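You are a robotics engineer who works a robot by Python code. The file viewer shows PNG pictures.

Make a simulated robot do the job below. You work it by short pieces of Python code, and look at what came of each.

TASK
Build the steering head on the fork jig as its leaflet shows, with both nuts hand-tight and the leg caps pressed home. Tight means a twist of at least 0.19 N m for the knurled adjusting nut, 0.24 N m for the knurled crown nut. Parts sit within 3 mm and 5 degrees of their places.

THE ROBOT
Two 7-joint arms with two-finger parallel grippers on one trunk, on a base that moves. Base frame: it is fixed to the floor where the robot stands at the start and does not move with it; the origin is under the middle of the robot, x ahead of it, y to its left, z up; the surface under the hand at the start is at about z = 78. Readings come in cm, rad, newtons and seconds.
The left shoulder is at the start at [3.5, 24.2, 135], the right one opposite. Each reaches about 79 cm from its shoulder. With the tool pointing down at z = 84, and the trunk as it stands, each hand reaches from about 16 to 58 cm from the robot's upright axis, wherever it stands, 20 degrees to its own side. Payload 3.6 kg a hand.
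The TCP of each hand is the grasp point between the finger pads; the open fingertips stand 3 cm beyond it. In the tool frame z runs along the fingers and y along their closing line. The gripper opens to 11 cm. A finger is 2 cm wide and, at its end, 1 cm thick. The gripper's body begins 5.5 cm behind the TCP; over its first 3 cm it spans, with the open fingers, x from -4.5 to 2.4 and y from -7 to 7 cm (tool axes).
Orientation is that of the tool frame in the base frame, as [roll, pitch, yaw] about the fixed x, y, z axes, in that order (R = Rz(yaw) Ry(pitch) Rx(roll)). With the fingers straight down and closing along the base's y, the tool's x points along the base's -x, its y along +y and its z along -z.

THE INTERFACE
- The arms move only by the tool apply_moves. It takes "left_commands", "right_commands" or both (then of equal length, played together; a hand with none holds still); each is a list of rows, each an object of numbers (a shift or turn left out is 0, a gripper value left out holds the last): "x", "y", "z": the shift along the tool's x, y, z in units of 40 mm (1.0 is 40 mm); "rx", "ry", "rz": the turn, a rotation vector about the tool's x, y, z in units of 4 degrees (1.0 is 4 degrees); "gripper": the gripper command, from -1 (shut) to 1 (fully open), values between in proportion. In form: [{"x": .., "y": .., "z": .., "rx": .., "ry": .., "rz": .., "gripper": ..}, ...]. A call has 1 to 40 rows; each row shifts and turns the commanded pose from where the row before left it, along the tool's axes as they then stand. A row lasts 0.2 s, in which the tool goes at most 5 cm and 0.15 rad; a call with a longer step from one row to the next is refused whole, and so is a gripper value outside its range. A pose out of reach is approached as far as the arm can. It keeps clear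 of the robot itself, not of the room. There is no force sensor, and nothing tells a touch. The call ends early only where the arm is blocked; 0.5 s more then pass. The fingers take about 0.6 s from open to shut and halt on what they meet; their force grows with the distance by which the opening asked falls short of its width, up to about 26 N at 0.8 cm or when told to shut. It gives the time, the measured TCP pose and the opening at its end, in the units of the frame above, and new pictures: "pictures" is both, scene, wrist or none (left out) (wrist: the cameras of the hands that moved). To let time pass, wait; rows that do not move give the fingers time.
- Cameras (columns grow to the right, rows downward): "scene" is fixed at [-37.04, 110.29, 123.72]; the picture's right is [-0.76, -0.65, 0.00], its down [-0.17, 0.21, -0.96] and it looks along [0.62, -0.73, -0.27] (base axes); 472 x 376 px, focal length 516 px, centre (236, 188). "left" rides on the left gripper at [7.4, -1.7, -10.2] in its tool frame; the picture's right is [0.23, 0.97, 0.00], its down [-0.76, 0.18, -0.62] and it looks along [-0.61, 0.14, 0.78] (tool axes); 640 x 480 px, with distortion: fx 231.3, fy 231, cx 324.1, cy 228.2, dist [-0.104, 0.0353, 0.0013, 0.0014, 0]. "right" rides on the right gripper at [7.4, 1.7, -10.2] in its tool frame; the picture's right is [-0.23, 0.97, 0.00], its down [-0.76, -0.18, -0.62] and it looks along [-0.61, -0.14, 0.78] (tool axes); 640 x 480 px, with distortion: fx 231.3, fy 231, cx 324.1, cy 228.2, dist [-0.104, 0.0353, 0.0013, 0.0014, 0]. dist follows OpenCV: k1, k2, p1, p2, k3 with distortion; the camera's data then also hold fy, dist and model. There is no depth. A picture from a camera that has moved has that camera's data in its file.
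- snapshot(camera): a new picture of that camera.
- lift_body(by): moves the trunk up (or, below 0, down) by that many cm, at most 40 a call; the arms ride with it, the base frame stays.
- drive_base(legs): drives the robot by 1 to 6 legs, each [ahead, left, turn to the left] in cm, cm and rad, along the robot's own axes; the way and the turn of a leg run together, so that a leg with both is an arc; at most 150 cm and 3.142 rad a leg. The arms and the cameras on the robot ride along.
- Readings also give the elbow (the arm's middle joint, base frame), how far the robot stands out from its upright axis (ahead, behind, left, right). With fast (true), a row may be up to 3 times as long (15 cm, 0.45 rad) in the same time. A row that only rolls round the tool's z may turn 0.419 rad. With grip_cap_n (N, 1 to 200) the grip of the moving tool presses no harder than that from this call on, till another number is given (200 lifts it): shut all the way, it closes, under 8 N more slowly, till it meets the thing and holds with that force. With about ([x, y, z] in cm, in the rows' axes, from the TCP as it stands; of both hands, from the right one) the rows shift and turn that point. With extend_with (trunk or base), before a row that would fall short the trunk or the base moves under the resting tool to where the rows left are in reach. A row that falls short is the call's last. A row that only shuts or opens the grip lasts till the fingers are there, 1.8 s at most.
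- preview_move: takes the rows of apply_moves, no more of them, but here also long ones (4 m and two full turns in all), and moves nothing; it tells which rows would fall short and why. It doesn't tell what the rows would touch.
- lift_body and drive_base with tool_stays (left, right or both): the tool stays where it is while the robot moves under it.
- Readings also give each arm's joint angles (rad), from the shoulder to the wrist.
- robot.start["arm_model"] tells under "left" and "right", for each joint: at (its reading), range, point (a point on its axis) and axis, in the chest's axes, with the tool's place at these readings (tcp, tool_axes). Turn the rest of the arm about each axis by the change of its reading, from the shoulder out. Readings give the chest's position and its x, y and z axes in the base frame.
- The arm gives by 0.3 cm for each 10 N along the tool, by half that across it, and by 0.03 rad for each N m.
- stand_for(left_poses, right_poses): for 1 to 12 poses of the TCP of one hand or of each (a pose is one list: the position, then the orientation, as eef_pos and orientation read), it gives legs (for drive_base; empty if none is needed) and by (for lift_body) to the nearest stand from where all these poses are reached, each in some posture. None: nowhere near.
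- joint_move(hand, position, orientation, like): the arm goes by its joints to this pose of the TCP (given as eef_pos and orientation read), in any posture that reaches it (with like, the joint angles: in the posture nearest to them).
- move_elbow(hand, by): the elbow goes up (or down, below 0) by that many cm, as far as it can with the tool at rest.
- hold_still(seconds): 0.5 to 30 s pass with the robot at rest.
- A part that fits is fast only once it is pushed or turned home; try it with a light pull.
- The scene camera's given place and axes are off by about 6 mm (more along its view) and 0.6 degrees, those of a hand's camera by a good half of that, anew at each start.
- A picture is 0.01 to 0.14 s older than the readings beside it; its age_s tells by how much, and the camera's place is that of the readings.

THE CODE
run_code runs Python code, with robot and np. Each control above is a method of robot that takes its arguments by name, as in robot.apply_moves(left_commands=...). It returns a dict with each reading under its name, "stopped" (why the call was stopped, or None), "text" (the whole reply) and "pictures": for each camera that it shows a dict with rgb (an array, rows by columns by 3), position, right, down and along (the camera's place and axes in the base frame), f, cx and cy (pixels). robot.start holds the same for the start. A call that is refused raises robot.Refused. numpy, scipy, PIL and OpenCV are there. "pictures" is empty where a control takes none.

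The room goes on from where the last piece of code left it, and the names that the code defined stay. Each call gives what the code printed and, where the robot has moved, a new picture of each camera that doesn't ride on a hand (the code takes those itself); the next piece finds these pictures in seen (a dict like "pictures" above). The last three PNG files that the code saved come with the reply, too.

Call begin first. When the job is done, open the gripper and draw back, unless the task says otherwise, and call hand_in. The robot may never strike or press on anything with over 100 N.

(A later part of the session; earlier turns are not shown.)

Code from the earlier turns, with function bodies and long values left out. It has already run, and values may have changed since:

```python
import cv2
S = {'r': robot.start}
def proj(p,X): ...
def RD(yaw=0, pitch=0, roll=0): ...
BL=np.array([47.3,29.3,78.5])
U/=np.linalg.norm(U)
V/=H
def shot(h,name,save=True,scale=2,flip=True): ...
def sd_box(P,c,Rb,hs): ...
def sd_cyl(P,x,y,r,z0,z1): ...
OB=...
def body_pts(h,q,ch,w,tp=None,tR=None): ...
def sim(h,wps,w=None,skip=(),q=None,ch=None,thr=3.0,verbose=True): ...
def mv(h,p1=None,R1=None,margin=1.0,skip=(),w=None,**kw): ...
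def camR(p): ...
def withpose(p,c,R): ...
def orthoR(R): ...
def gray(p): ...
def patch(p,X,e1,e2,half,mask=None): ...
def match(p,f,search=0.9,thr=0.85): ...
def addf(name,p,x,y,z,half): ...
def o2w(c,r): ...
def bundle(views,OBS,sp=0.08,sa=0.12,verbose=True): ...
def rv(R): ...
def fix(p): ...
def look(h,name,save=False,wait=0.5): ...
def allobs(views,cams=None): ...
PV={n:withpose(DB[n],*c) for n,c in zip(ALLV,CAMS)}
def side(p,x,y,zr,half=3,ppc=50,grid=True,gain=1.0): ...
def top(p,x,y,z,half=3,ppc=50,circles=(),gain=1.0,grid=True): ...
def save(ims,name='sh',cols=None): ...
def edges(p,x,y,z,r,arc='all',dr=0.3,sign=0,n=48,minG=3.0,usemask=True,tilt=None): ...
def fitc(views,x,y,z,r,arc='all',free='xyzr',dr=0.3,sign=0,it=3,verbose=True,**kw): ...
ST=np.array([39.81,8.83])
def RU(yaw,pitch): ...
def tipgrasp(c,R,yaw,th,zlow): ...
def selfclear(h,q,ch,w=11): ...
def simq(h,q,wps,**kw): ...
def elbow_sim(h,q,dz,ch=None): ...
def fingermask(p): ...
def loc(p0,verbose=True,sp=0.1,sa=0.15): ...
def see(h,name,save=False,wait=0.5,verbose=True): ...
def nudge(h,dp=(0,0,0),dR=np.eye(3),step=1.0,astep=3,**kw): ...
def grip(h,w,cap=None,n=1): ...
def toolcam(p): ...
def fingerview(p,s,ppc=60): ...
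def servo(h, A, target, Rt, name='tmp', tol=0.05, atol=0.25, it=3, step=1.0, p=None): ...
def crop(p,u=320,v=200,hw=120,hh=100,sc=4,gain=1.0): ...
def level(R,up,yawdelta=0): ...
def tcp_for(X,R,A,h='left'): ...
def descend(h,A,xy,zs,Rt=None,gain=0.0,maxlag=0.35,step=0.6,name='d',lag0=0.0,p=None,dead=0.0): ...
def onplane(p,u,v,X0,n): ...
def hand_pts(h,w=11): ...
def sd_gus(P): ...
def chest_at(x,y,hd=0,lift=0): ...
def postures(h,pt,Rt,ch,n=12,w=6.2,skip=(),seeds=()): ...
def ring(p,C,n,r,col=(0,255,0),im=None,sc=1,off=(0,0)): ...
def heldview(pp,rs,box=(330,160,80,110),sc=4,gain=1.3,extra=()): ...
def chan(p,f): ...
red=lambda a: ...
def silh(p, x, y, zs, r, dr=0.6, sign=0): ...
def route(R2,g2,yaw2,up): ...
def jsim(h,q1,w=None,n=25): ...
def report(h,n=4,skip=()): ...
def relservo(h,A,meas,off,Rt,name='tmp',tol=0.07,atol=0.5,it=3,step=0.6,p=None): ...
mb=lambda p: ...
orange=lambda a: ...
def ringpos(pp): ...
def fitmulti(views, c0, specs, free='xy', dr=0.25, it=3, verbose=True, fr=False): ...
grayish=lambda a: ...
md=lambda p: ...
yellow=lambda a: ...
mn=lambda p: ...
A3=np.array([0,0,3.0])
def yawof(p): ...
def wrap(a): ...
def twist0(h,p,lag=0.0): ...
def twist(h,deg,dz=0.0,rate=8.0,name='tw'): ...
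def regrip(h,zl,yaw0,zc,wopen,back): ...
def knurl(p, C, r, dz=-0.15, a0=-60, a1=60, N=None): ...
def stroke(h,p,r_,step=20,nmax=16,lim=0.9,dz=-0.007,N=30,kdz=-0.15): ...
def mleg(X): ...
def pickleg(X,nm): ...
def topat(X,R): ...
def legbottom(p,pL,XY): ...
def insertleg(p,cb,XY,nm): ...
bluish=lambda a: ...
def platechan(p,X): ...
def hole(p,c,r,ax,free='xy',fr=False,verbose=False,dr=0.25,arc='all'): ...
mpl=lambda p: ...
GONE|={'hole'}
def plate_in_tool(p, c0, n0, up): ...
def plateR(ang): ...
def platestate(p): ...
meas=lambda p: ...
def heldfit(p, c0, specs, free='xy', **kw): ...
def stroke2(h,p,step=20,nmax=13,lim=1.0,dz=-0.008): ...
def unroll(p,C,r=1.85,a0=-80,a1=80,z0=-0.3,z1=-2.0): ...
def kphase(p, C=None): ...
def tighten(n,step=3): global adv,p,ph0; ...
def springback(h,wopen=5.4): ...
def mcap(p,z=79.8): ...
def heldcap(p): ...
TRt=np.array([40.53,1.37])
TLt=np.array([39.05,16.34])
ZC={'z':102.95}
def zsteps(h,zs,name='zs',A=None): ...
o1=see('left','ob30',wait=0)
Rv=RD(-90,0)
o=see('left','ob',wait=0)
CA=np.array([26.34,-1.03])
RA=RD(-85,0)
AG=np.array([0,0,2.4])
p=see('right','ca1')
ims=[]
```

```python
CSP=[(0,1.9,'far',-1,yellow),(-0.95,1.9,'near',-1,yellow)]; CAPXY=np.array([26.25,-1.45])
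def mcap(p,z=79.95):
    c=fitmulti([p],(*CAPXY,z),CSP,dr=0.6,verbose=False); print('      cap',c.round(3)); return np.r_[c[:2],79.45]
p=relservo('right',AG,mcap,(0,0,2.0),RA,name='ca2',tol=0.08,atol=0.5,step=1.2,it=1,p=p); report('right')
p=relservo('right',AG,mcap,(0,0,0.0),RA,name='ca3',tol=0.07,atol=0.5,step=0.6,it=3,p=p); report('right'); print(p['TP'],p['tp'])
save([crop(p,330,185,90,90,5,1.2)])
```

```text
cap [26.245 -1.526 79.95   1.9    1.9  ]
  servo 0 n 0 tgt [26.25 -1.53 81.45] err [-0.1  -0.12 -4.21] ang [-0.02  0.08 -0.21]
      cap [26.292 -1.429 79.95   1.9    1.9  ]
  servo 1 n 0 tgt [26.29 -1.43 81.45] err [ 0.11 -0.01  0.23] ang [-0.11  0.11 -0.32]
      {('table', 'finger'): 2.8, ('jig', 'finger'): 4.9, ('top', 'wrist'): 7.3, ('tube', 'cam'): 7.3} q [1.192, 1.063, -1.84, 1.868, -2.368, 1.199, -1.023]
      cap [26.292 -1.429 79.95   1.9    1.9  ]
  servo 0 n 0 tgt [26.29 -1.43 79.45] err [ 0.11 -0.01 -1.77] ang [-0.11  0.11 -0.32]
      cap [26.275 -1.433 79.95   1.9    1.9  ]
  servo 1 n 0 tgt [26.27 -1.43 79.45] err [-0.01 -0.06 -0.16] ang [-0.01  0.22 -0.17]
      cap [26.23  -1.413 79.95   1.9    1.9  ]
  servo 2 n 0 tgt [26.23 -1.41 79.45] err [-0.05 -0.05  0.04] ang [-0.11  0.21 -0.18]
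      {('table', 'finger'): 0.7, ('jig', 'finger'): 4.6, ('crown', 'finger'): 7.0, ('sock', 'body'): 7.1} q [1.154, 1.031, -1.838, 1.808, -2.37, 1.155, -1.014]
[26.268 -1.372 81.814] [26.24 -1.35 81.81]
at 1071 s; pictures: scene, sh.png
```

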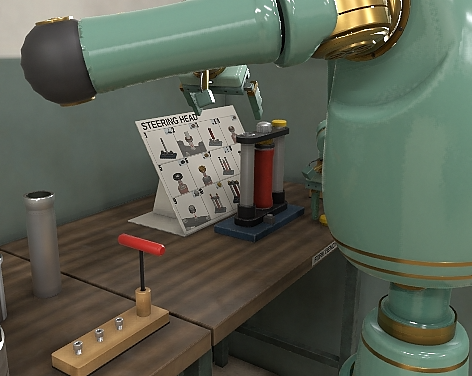

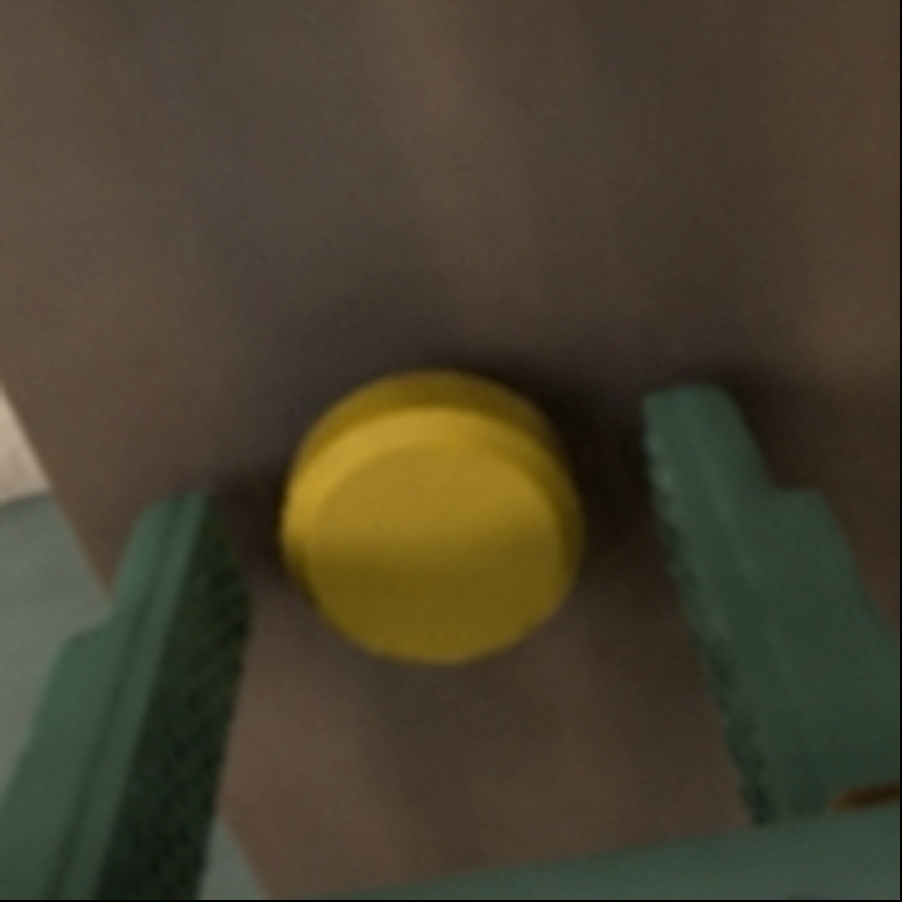

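```python
grip('right',4.5); grip('right',0,cap=200,n=3)
p=see('right','ca4'); c=mcap(p); TRg=p['TR'].copy(); TPg=p['TP'].copy()
HOLD=dict(c=TRg.T@(np.r_[c[:2],79.95]-TPg),up=TRg.T@np.array([0,0,1.])); print(HOLD)
nudge('right',(0,0,3),step=0.8); p=see('right','ca5'); print(heldcap(p),p['w'])
mv('right',(26.3,-1.2,98),RA,step=2.5); mv('right',(28,-0.5,112),RA,step=2.5); report('right')
ch=(np.array(S['r']['chest position']),np.array(S['r']['chest axes']).T)
Rq=level(RD(-85,0),HOLD['up'])
Pq=np.r_[TLt,103.4]-Rq@HOLD['c']; qr,e,b=sim('right',[(Pq+[0,0,7],Rq),(Pq,Rq)],skip=('legL',))
PR,rR,kR=body_pts('right',qr,None,5.6)
OB['rhand']=lambda P:np.min(np.linalg.norm(P[:,None]-np.vstack([PR,PR+[0,0,5]])[None],axis=2)-np.r_[rR,rR][None],axis=1)
for az in (130,145,160,175):
  for D,z,pt in ((12,104,55),(15,104,55)):
    P=np.r_[TLt[:2]+D*np.array([np.cos(np.radians(az)),np.sin(np.radians(az))]),z]; yaw=az-180
    q,e,b=sim('left',[(P,RD(yaw,pt))],verbose=False,w=11)
    print(az,D,P.round(1),'e %.2f'%e,q.round(2),{k:round(float(v),1) for k,v in sorted(b.items(),key=lambda kv:kv[1])[:2]},'self %.1f'%selfclear('left',q,ch))
save([crop(PV['ca4'],330,190,60,60,7,1.2),crop(p,330,190,60,60,7,1.2)])
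```

```text
right width 4.57 at [26.24 -1.36 81.96]
right width 3.63 at [26.29 -1.37 81.98]
  loc n 0 d [0. 0. 0. 0. 0. 0.] tool [26.249 -1.354 81.827] read-true [ 0.04 -0.02  0.15] [-0.09  0.12  0.04]
      cap [26.251 -1.429 79.95   1.9    1.9  ]
{'c': array([-0.077, -0.009,  1.876]), 'up': array([ 0.001,  0.003, -1.   ])}
  loc n 0 d [0. 0. 0. 0. 0. 0.] tool [26.303 -1.34  84.837] read-true [0.04 0.11 0.15] [ 0.03  0.12 -0.01]
[-0.069  0.006  1.876] 3.63
right at [26.35 -1.3  98.01] err [ 0.05 -0.1   0.01] aerr [ 0.08 -0.26 -0.06] elb [7.4, -22.11, 125.03] w 3.63
right at [ 27.96  -0.61 111.97] err [-0.04 -0.11 -0.03] aerr [ 0.14 -0.25 -0.18] elb [8.26, -21.98, 129.35] w 3.63
      {('rwall', 'elbow'): 7.3, ('capR', 'finger'): 9.6, ('top', 'finger'): 10.3, ('legR', 'finger'): 10.6} q [1.798, 1.215, -1.62, 2.143, -2.129, 1.974, -1.374]
sim right ikerr 0.00 q [ 1.6   0.55 -1.61  1.63 -2.19  1.82 -1.15] elb [ 22.9  -7.6 126.2] {('top', 'finger'): 0.3}
130 12 [ 31.3  25.5 104. ] e 0.00 [ 0.96  0.45 -1.33  2.14  0.72 -1.25  1.11] {('rhand', 'finger'): 7.1, ('top', 'finger'): 7.5} self 10.7
130 15 [ 29.4  27.8 104. ] e 0.00 [ 0.93  0.53 -1.33  2.24  0.71 -1.26  1.13] {('tkey', 'elbow'): 8.6, ('rhand', 'finger'): 9.7} self 9.5
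145 12 [ 29.2  23.2 104. ] e 0.00 [ 0.95  0.27 -1.42  2.15  0.62 -1.68  1.57] {('tkey', 'elbow'): 6.8, ('rhand', 'finger'): 6.9} self 5.1
145 15 [ 26.8  24.9 104. ] e 0.00 [ 0.92  0.31 -1.45  2.26  0.61 -1.75  1.62] {('tkey', 'elbow'): 6.1, ('rhand', 'finger'): 9.5} self 2.8
160 12 [ 27.8  20.4 104. ] e 0.00 [ 0.93  0.04 -1.49  2.04  0.67 -2.11  1.98] {('rhand', 'finger'): 6.9, ('tkey', 'elbow'): 7.0} self 2.2
160 15 [ 25.   21.5 104. ] e 0.00 [ 0.88  0.05 -1.52  2.13  0.69 -2.23  2.05] {('tkey', 'elbow'): 5.9, ('rhand', 'finger'): 9.5} self -0.7
175 12 [ 27.1  17.4 104. ] e 0.00 [ 0.89 -0.18 -1.5   1.81  0.79 -2.46  2.34] {('rhand', 'finger'): 6.7, ('top', 'finger'): 7.2} self 2.6
175 15 [ 24.1  17.6 104. ] e 0.00 [ 0.82 -0.2  -1.52  1.87  0.83 -2.61  2.43] {('tkey', 'elbow'): 8.0, ('rhand', 'finger'): 9.2} self -0.1
at 1078 s; pictures: scene, sh.png
```

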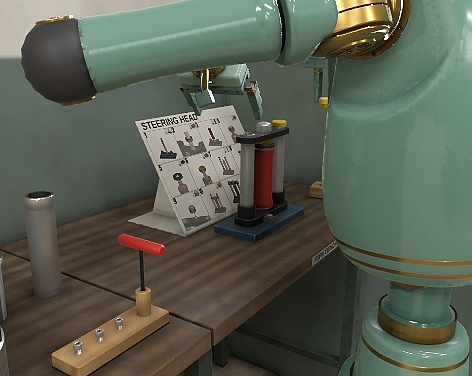

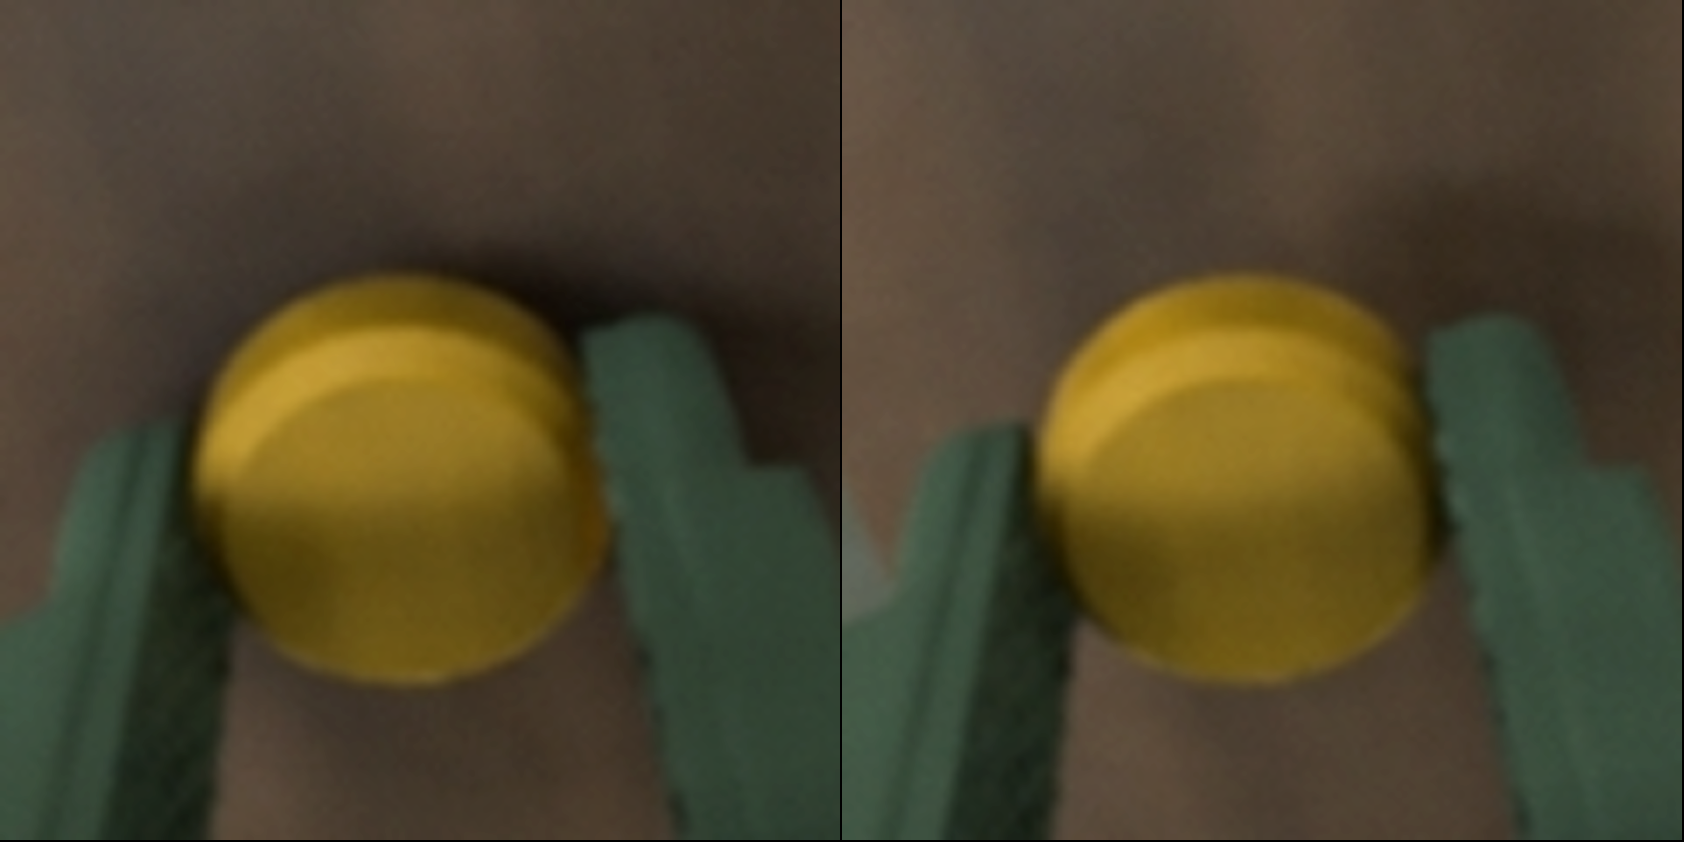

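```python
az=132; P=np.r_[TLt+13.5*np.array([np.cos(np.radians(az)),np.sin(np.radians(az))]),104.2]
mv('left',P,RD(az-180,55),step=2); report('left'); del OB['rhand']
mv('right',(39,10.5,112.5),Rq,step=2.5); p=see('right','ca6')
c=fitmulti([p],(*TLt,102.45),[(0,1.33,'all',1,None),(0,1.6,'far',-1,None)],fr=True,dr=0.2)
im0=top(p,*TLt,102.45,half=2.6,ppc=140,circles=(1.3,1.625),gain=1.2)
mv('right',tcp_for([*TLt,109],Rq,HOLD['c'],'right'),Rq,step=2); 
p=servo('right',HOLD['c'],[*TLt,106.5],Rq,name='ca7',it=1,step=1.2)
p=servo('right',HOLD['c'],[*TLt,104.95],Rq,name='ca7',it=3,step=0.6,tol=0.05,atol=0.35,p=p)
o=see('left','ob',wait=0); print(heldcap(p))
print(silh(chan(o,yellow),*TLt,[103.3,103.5,103.7],1.3,dr=0.4,sign=-1))
print(silh(o,*TLt,[102.3],1.63,dr=0.4,sign=0))
save([im0,side(o,*TLt,(100,107),half=3.5,ppc=110,gain=1.2),heldview(p,[(HOLD['c'],1.88)],box=(330,190,65,65),sc=6,gain=1.1)],cols=2)
```

```text
left at [ 29.92  26.43 104.2 ] err [-0.097  0.058  0.   ] aerr [-0.12 -0.13 -0.26] elb [17.4, 66.31, 108.89] w 11.02
      {('tkey', 'elbow'): 7.8, ('rhand', 'finger'): 8.2, ('top', 'finger'): 8.7, ('rhand', 'body'): 9.0} q [0.93, 0.469, -1.328, 2.21, 0.691, -1.318, 1.173]
right at [ 38.92  10.53 112.36] err [-0.08  0.03 -0.14] aerr [-0.17  0.41  0.28] elb [20.48, -11.36, 131.03] w 3.63
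  loc n 62 d [-0.02  0.22 -0.06 -0.04 -0.11 -0.01] tool [ 39.073  10.566 112.297] read-true [-0.18 -0.08  0.06] [-0.06  0.19  0.12]
[ 38.966  16.295 102.45    1.337   1.606] n 72 mad 0.010
right at [ 39.17  16.52 110.87] err [ 0.187  0.079 -0.09 ] aerr [ 0.09  0.02 -0.35] elb [23.05, -7.26, 130.17] w 3.63
  servo 0 n 60 err [-0.11 -0.13 -2.44] ang [-0.11  0.06  0.36]
  servo 1 n 54 err [ 0.05  0.09 -0.  ] ang [ 0.27  0.28 -0.18]
  servo 0 n 54 err [ 0.05  0.09 -1.55] ang [ 0.27  0.28 -0.18]
  servo 1 n 48 err [-0.09 -0.1  -0.13] ang [-0.13 -0.1  -0.18]
  servo 2 n 48 err [0.01 0.04 0.02] ang [-0.13 -0.14  0.34]
  loc n 48 d [-0.18  0.01 -0.02 -0.02 -0.08  0.1 ] tool [ 29.93   26.36  104.204] read-true [-0.06  0.03  0.05] [-0.01  0.01 -0.12]
[-0.092 -0.002  1.876]
(array([[103.3 ,   0.  ,   1.24],
       [103.5 ,  -0.01,   1.23],
       [103.7 ,   0.  ,   1.24]]), array([-0.695, -0.719,  0.   ]))
(array([[102.3 ,   0.1 ,   1.61]]), array([-0.695, -0.719,  0.   ]))
at 1088 s; pictures: scene, sh.png
```

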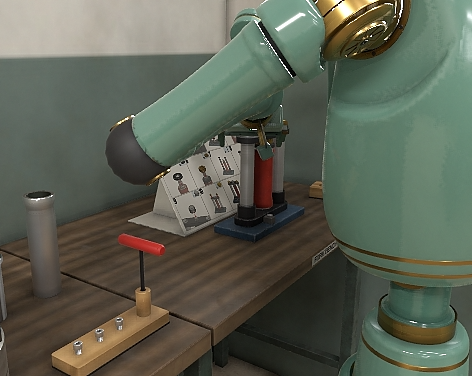

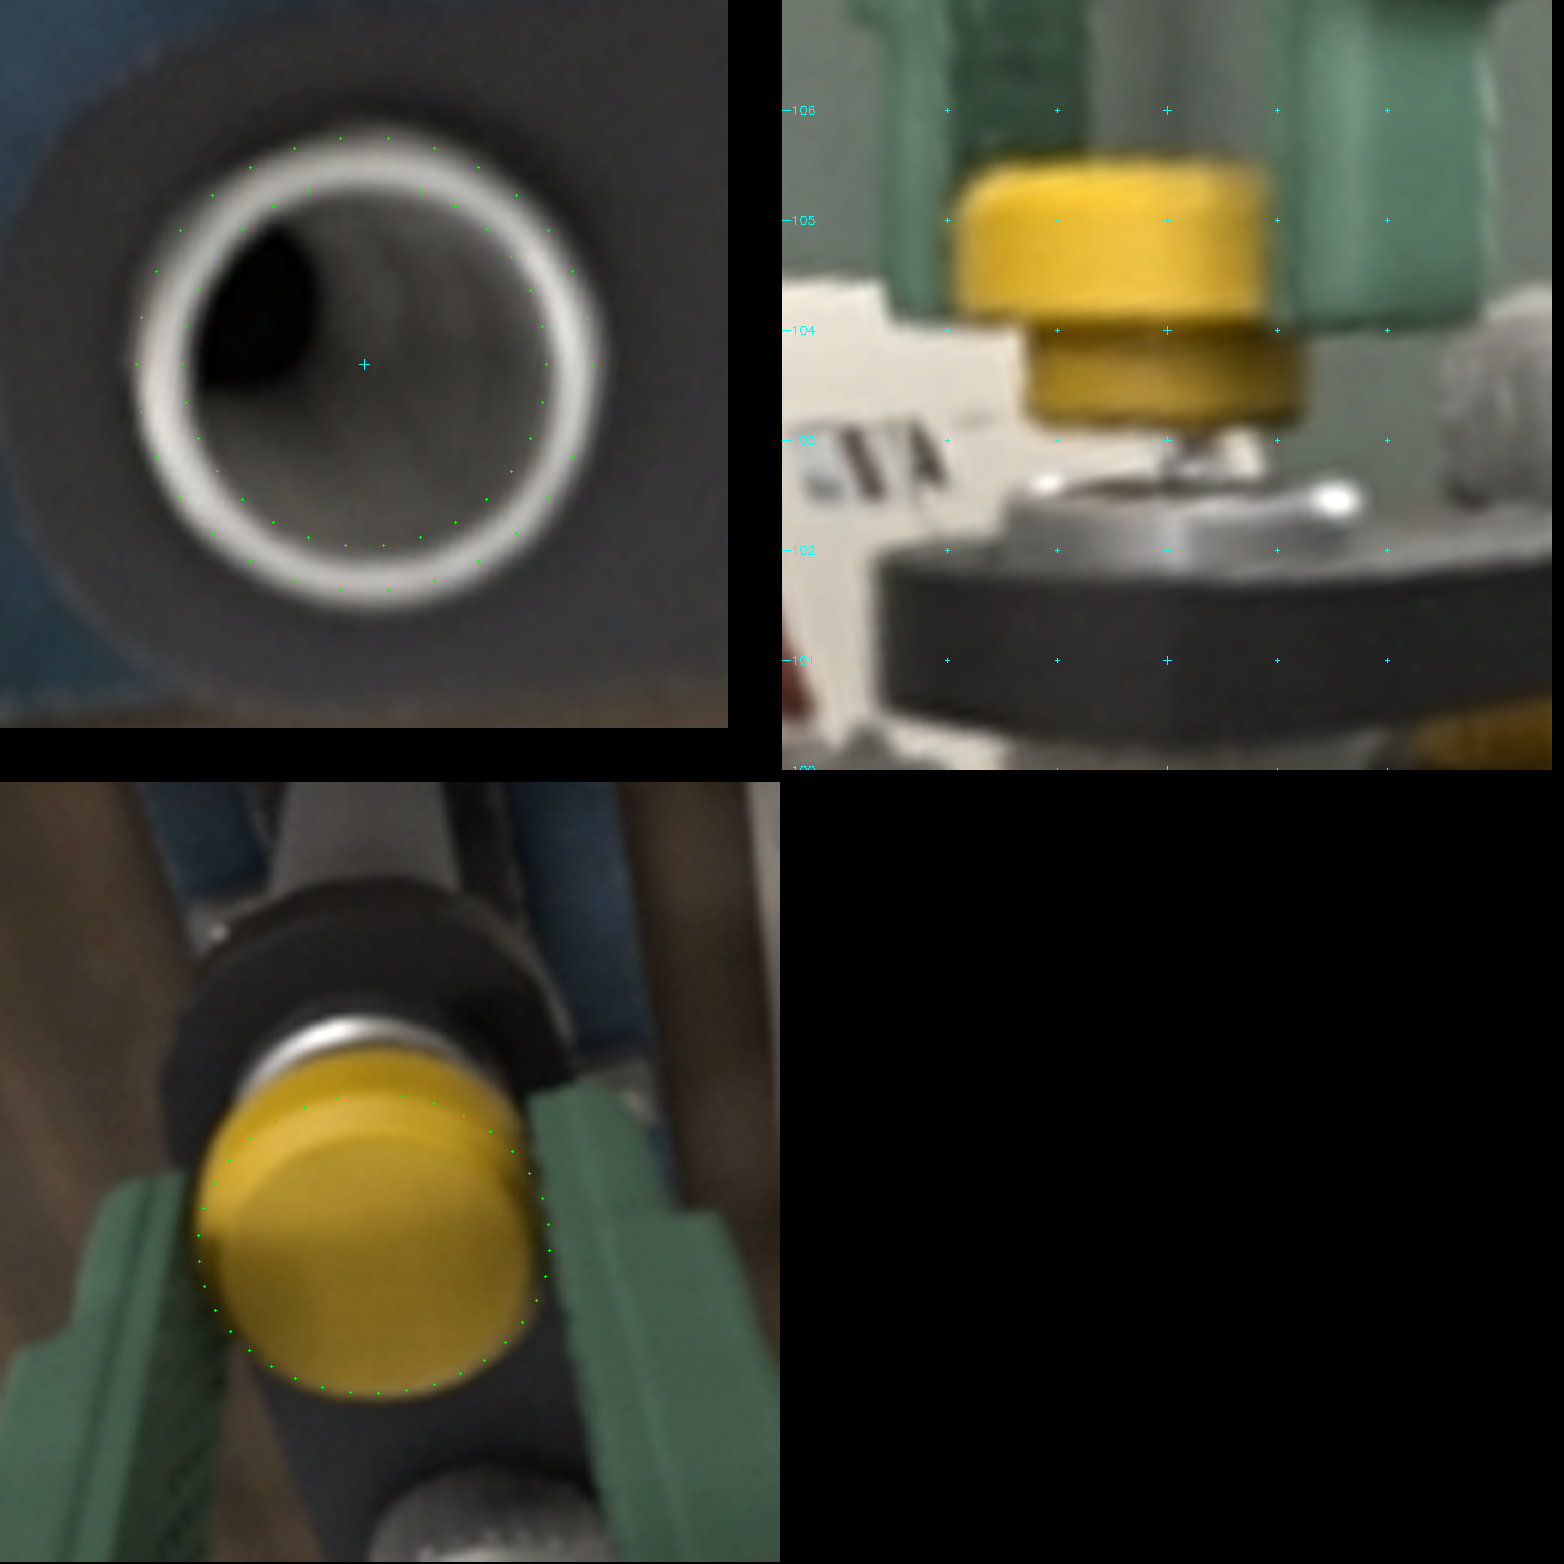

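```python
TLt=np.array([38.97,16.28])
p=servo('right',HOLD['c'],[*TLt,104.6],Rq,name='ca7',it=3,step=0.4,tol=0.05,atol=0.4,p=p)
o=see('left','ob',wait=0); print(silh(chan(o,yellow),*TLt,[103.1,103.3],1.3,dr=0.4,sign=-1)[0],silh(o,*TLt,[102.3],1.63,dr=0.4,sign=0)[0])
p,lag=descend('right',HOLD['c'],TLt,[104.3,104.1,103.9,103.7,103.5,103.3,103.1,102.9],Rq,p=p,step=0.3,maxlag=0.3,name='ca8')
ZC['z']=(p['TP']+p['TR']@HOLD['c'])[2]-lag
o=see('left','ob',wait=0); print(heldcap(p))
save([side(o,*TLt,(100,107),half=3.5,ppc=110,gain=1.2),heldview(p,[(HOLD['c'],1.88)],box=(330,190,65,65),sc=6,gain=1.1)])
```

```text
servo 0 n 48 err [-0.07 -0.02 -0.33] ang [-0.13 -0.14  0.34]
  servo 1 n 48 err [-0.03 -0.07  0.1 ] ang [ 0.26  0.15 -0.16]
  servo 2 n 48 err [-0.01  0.01 -0.04] ang [-0.13 -0.18 -0.14]
  loc n 48 d [-0.18  0.01 -0.01 -0.02 -0.08  0.1 ] tool [ 29.93   26.361 104.206] read-true [-0.06  0.03  0.04] [-0.01  0.01 -0.11]
[[103.1   -0.03   1.23]
 [103.3   -0.03   1.23]] [[102.3    0.     1.61]]
  z 104.30 lag -0.03 xy err [ 0.02 -0.08] n 47 w 3.63 [0.13 0.19 0.18]
  z 104.10 lag -0.05 xy err [-0.02 -0.07] n 47 w 3.63 [0.14 0.2  0.17]
  z 103.90 lag -0.03 xy err [-0.03  0.  ] n 47 w 3.63 [0.1  0.17 0.16]
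  z 103.70 lag -0.07 xy err [ 0.   -0.06] n 45 w 3.63 [0.11 0.17 0.17]
  z 103.50 lag -0.02 xy err [-0.01  0.01] n 43 w 3.63 [0.11 0.19 0.17]
  z 103.30 lag 0.11 xy err [-0.02 -0.01] n 44 w 3.63 [0.02 0.04 0.14]
  z 103.10 lag 0.31 xy err [ 0.01 -0.02] n 43 w 3.63 [0.06 0.07 0.14]
  -> lagging, stop
  loc n 47 d [-0.18  0.02 -0.01 -0.03 -0.07  0.09] tool [ 29.872  26.369 104.223] read-true [-0.06  0.03  0.04] [ 0.   -0.06 -0.01]
[-0.066 -0.038  1.876]
at 1097 s; pictures: scene, sh.png
```

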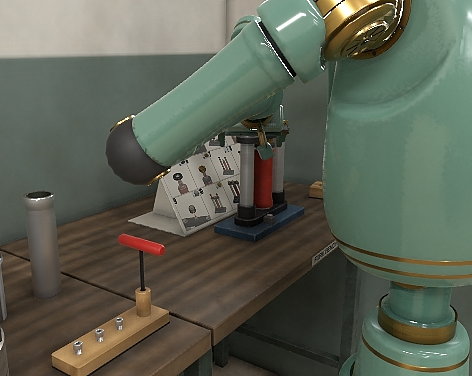

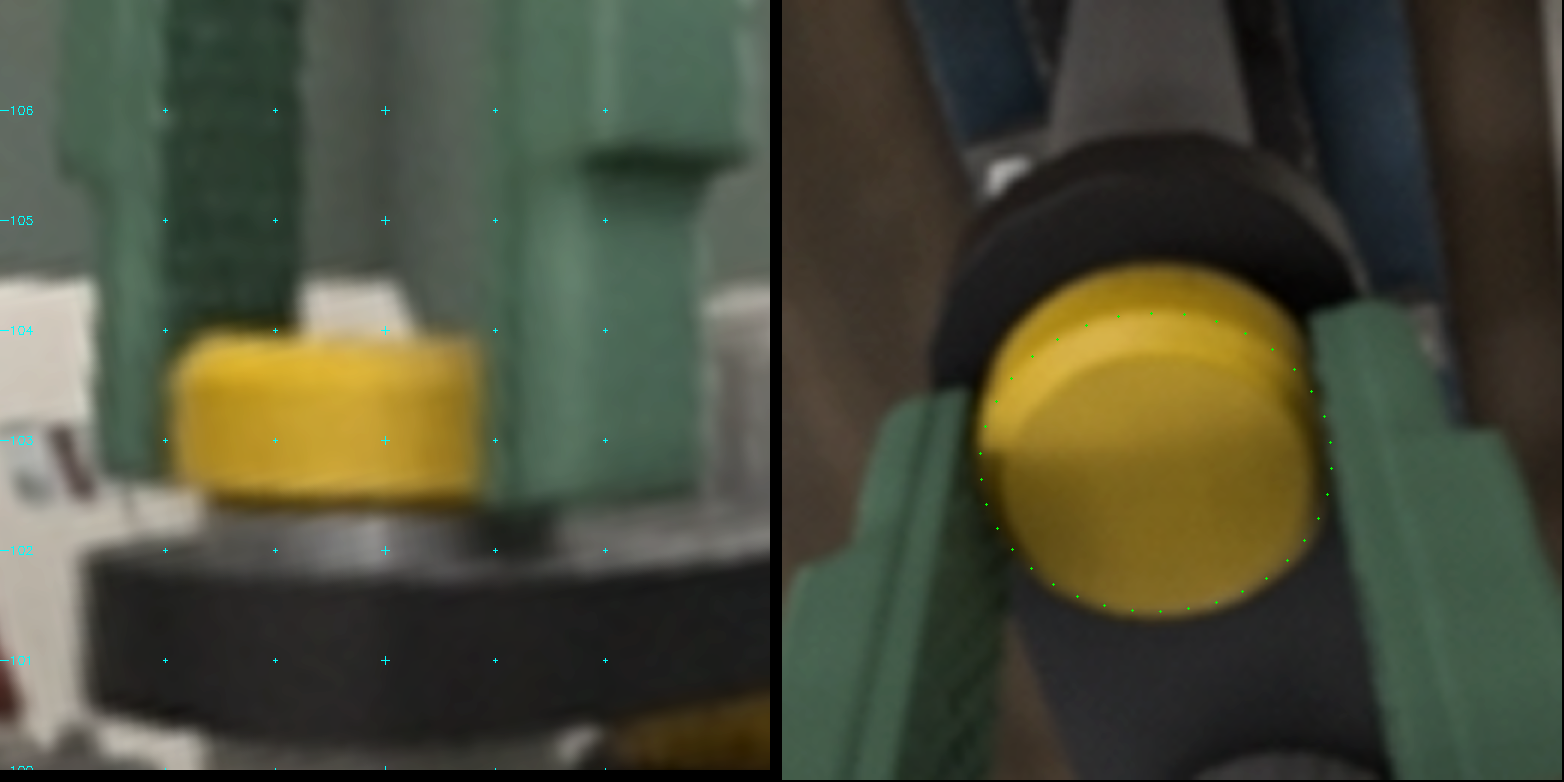

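```python
p=zsteps('right',[102.93,103.38,103.5,103.59,103.2,103.38])
grip('right',5.6,n=2); nudge('right',(0,0,3.2),step=1.0)
OB['capL']=lambda P:sd_cyl(P,*TLt,1.9,102.4,103.85)
o1=see('left','ob31',wait=0)
grip('right',0.8,n=2)
p=servo('right',A3,[*TLt,104.5],Rq,name='pr2',it=2,step=0.8,tol=0.1,atol=0.5)
ZC['z']=(p['TP']+p['TR']@A3)[2]
p=zsteps('right',[104.0,103.7,103.4,103.1,102.8],A=A3)
nudge('right',(0,0,8),step=1.0); grip('right',11)
o=see('left','ob32',wait=0.5)
save([side(o1,*TLt,(100,107),half=3.5,ppc=110,gain=1.2),side(o,*TLt,(100,107),half=3.5,ppc=110,gain=1.2)])
```

```text
cmd 102.93 at 103.41 lag 0.48 (16 N) xy [39.   16.27] n 45 w 3.63 None
  cmd 103.38 at 103.42 lag 0.04 (1 N) xy [38.95 16.29] n 44 w 3.63 None
  cmd 103.50 at 103.41 lag -0.09 (-3 N) xy [38.94 16.21] n 44 w 3.63 None
  cmd 103.59 at 103.42 lag -0.17 (-6 N) xy [38.96 16.28] n 44 w 3.63 None
  cmd 103.20 at 103.41 lag 0.21 (7 N) xy [38.94 16.26] n 44 w 3.63 None
  cmd 103.38 at 103.42 lag 0.04 (1 N) xy [38.98 16.25] n 44 w 3.63 None
right width 5.65 at [ 38.78  16.23 105.34]
  loc n 48 d [-0.18  0.01 -0.02 -0.03 -0.09  0.1 ] tool [ 29.929  26.365 104.205] read-true [-0.04  0.01 -0.22] [-0.    0.02 -0.11]
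right width 0.79 at [ 39.03  16.37 108.57]
  servo 0 n 63 err [-0.1  -0.11 -0.94] ang [-0.13 -0.23  0.33]
  servo 1 n 56 err [ 0.05 -0.03 -0.07] ang [ 0.07  0.26 -0.01]
  cmd 104.00 at 103.91 lag -0.09 (-3 N) xy [38.9  16.21] n 55 w 0.79 None
  cmd 103.70 at 103.71 lag 0.01 (0 N) xy [38.89 16.26] n 53 w 0.77 None
  cmd 103.40 at 103.70 lag 0.30 (10 N) xy [38.87 16.28] n 53 w 0.74 None
  cmd 103.10 at 103.69 lag 0.59 (20 N) xy [38.86 16.3 ] n 53 w 0.74 None
  cmd 102.80 at 103.69 lag 0.89 (30 N) xy [38.87 16.32] n 54 w 0.75 None
right width 11.0 at [ 38.89  16.16 113.79]
  loc n 48 d [-0.17  0.01 -0.   -0.03 -0.07  0.1 ] tool [ 29.934  26.363 104.215] read-true [-0.05 -0.   -0.13] [ 0.06  0.01 -0.06]
at 1118 s; pictures: scene, sh.png
```

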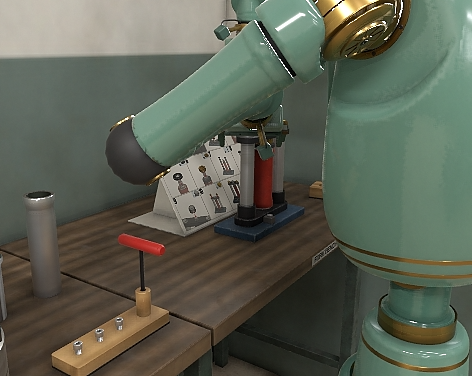

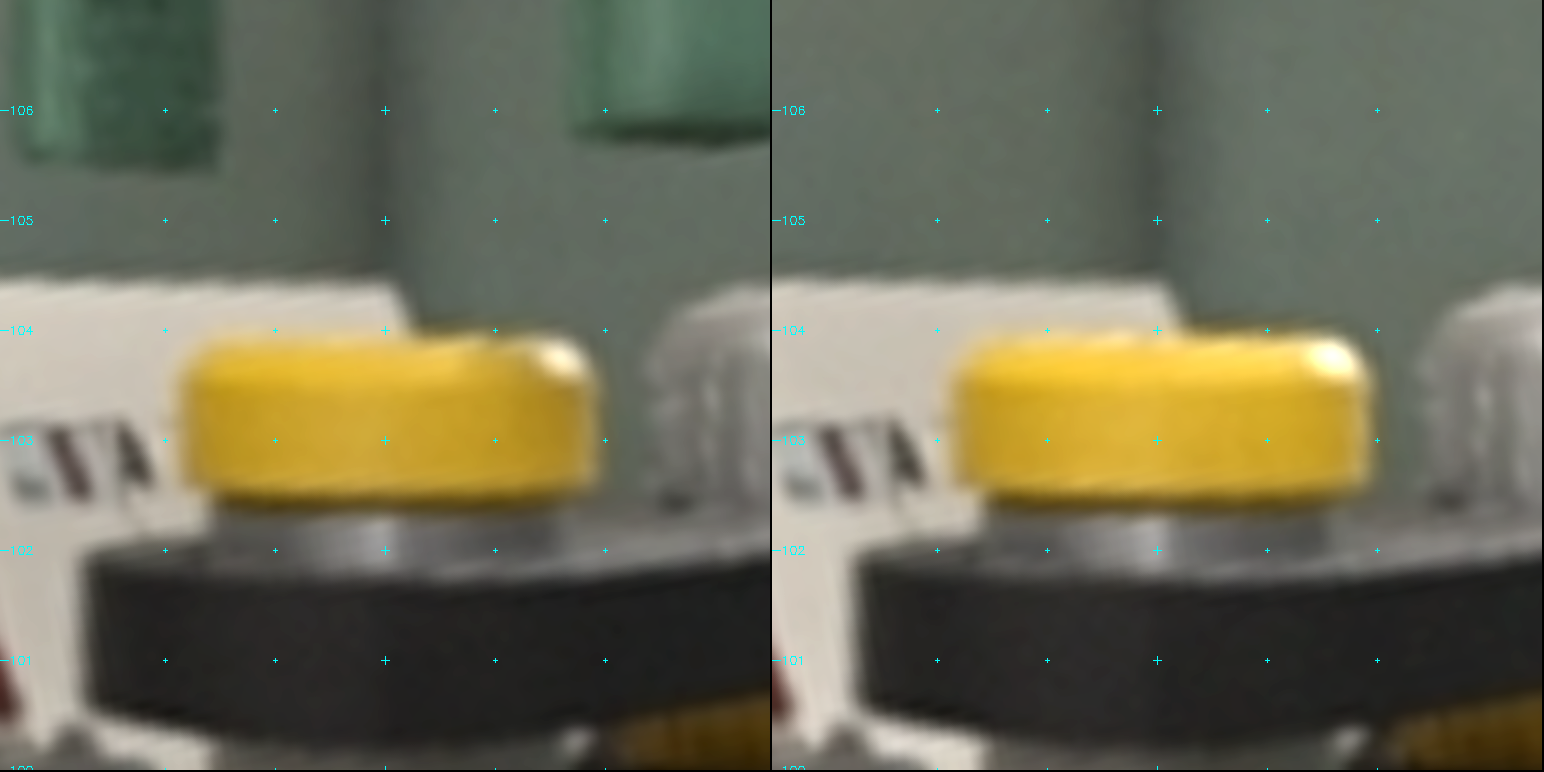

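```python
mv('right',(30,-3,116),RD(-70,0),step=2.5); report('right')
mv('left',(28,22,100),RD(-46,52),step=2); report('left')
o=see('left','fin1',save=True)
s=shot('scene','sc',False)
save([side(o,*ST,(77,107),half=13,ppc=36,gain=1.3)],'sh')
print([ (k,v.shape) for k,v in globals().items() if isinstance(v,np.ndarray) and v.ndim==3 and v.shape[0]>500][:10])
```

```text
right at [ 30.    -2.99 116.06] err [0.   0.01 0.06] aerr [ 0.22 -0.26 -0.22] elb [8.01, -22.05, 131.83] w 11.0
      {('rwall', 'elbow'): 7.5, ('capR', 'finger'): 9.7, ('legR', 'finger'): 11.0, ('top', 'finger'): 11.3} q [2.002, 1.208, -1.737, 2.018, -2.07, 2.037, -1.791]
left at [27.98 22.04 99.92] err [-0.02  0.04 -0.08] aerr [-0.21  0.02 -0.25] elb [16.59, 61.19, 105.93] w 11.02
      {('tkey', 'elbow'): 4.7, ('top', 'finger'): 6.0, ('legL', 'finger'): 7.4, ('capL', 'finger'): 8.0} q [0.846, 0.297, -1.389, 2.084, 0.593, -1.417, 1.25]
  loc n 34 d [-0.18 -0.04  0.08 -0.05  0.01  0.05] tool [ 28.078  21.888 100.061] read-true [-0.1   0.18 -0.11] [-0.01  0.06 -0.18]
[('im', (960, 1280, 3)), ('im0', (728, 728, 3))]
at 1122 s; pictures: scene, fin1.png, sh.png
```

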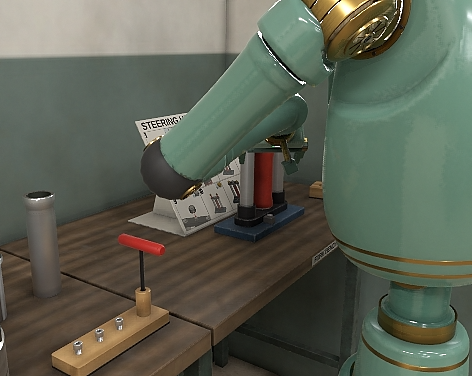

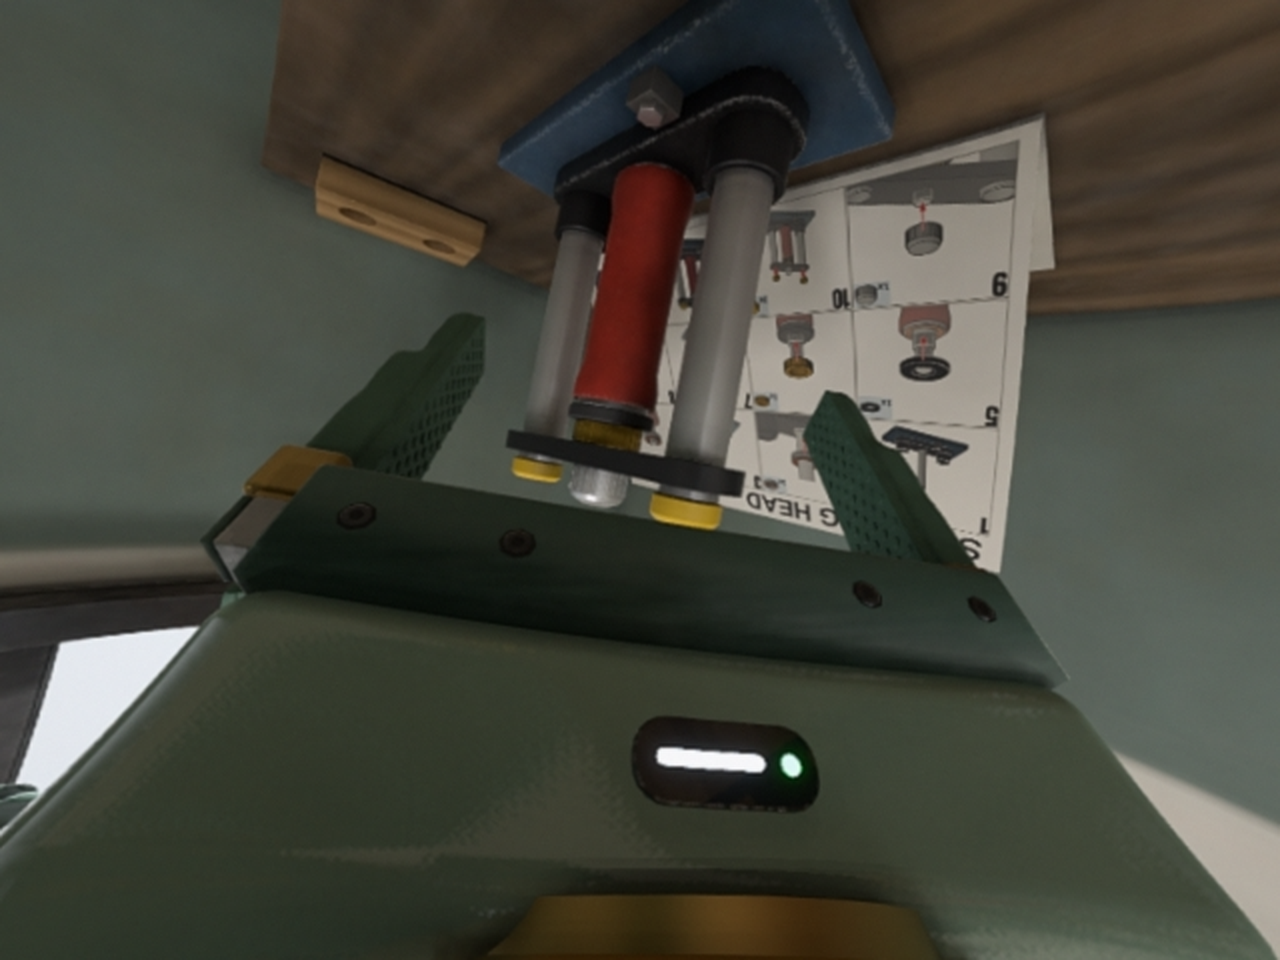

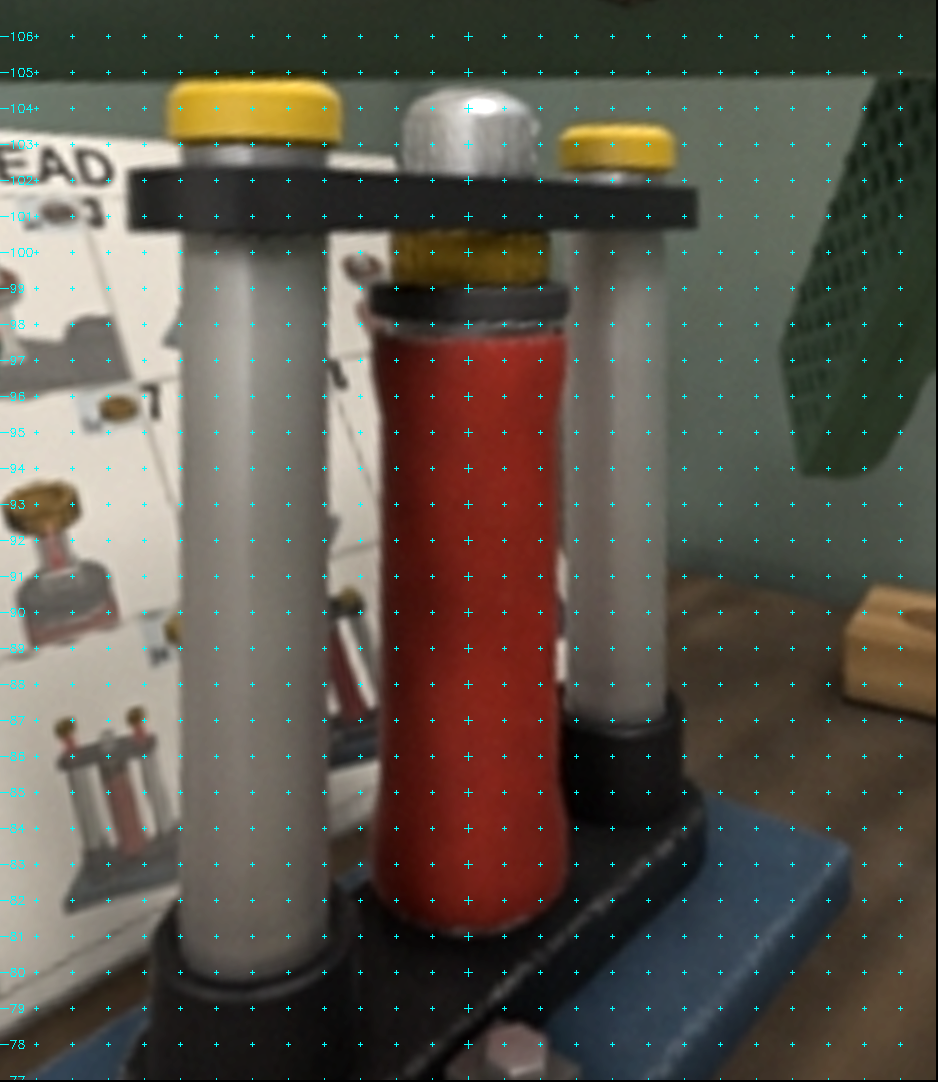

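```python
mv('left',(26,28,110),RD(-50,45),step=2); mv('left',(24,42,114),RD(-30,15),step=3); report('left')
def rect(p,u0=0,u1=42.6,v0=0,v1=30,ppc=34):
    Uu,Vv=np.meshgrid(np.arange(u0,u1,1/ppc),np.arange(v1,v0,-1/ppc)); X=BL+Uu[...,None]*U+Vv[...,None]*V
    uv=proj(p,X).astype(np.float32); return cv2.remap(p['rgb'],uv[...,0],uv[...,1],cv2.INTER_CUBIC)
save([rect(PV['cb9'],10,42.6,0,20,45)],'lf')
p=see('left','fin2',save=True)
s=shot('scene','sc',True)
s0=robot.start['pictures']['scene']
save([cv2.resize(s0['rgb'],None,fx=2,fy=2,interpolation=cv2.INTER_CUBIC),cv2.resize(s['rgb'],None,fx=2,fy=2,interpolation=cv2.INTER_CUBIC)],'sc')
```

```text
left at [ 26.1   27.96 110.05] err [ 0.1  -0.04  0.05] aerr [0.1  0.27 0.09] elb [20.37, 64.61, 112.84] w 11.02
left at [ 23.96  42.1  114.19] err [-0.04  0.1   0.19] aerr [ 0.01 -0.15  0.02] elb [20.33, 72.63, 126.06] w 11.02
      {('tkey', 'finger'): 19.9, ('top', 'finger'): 24.2, ('tkey', 'elbow'): 25.1, ('capL', 'finger'): 25.1} q [1.553, 0.7, -1.267, 2.403, 2.157, -2.075, 1.845]
  loc n 25 d [ 0.02  0.   -0.01 -0.   -0.03  0.1 ] tool [ 24.15   42.07  114.286] read-true [-0.18  0.01 -0.11] [-0.01  0.   -0.01]
at 1126 s; pictures: scene, lf.png, fin2.png, sc.png
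```

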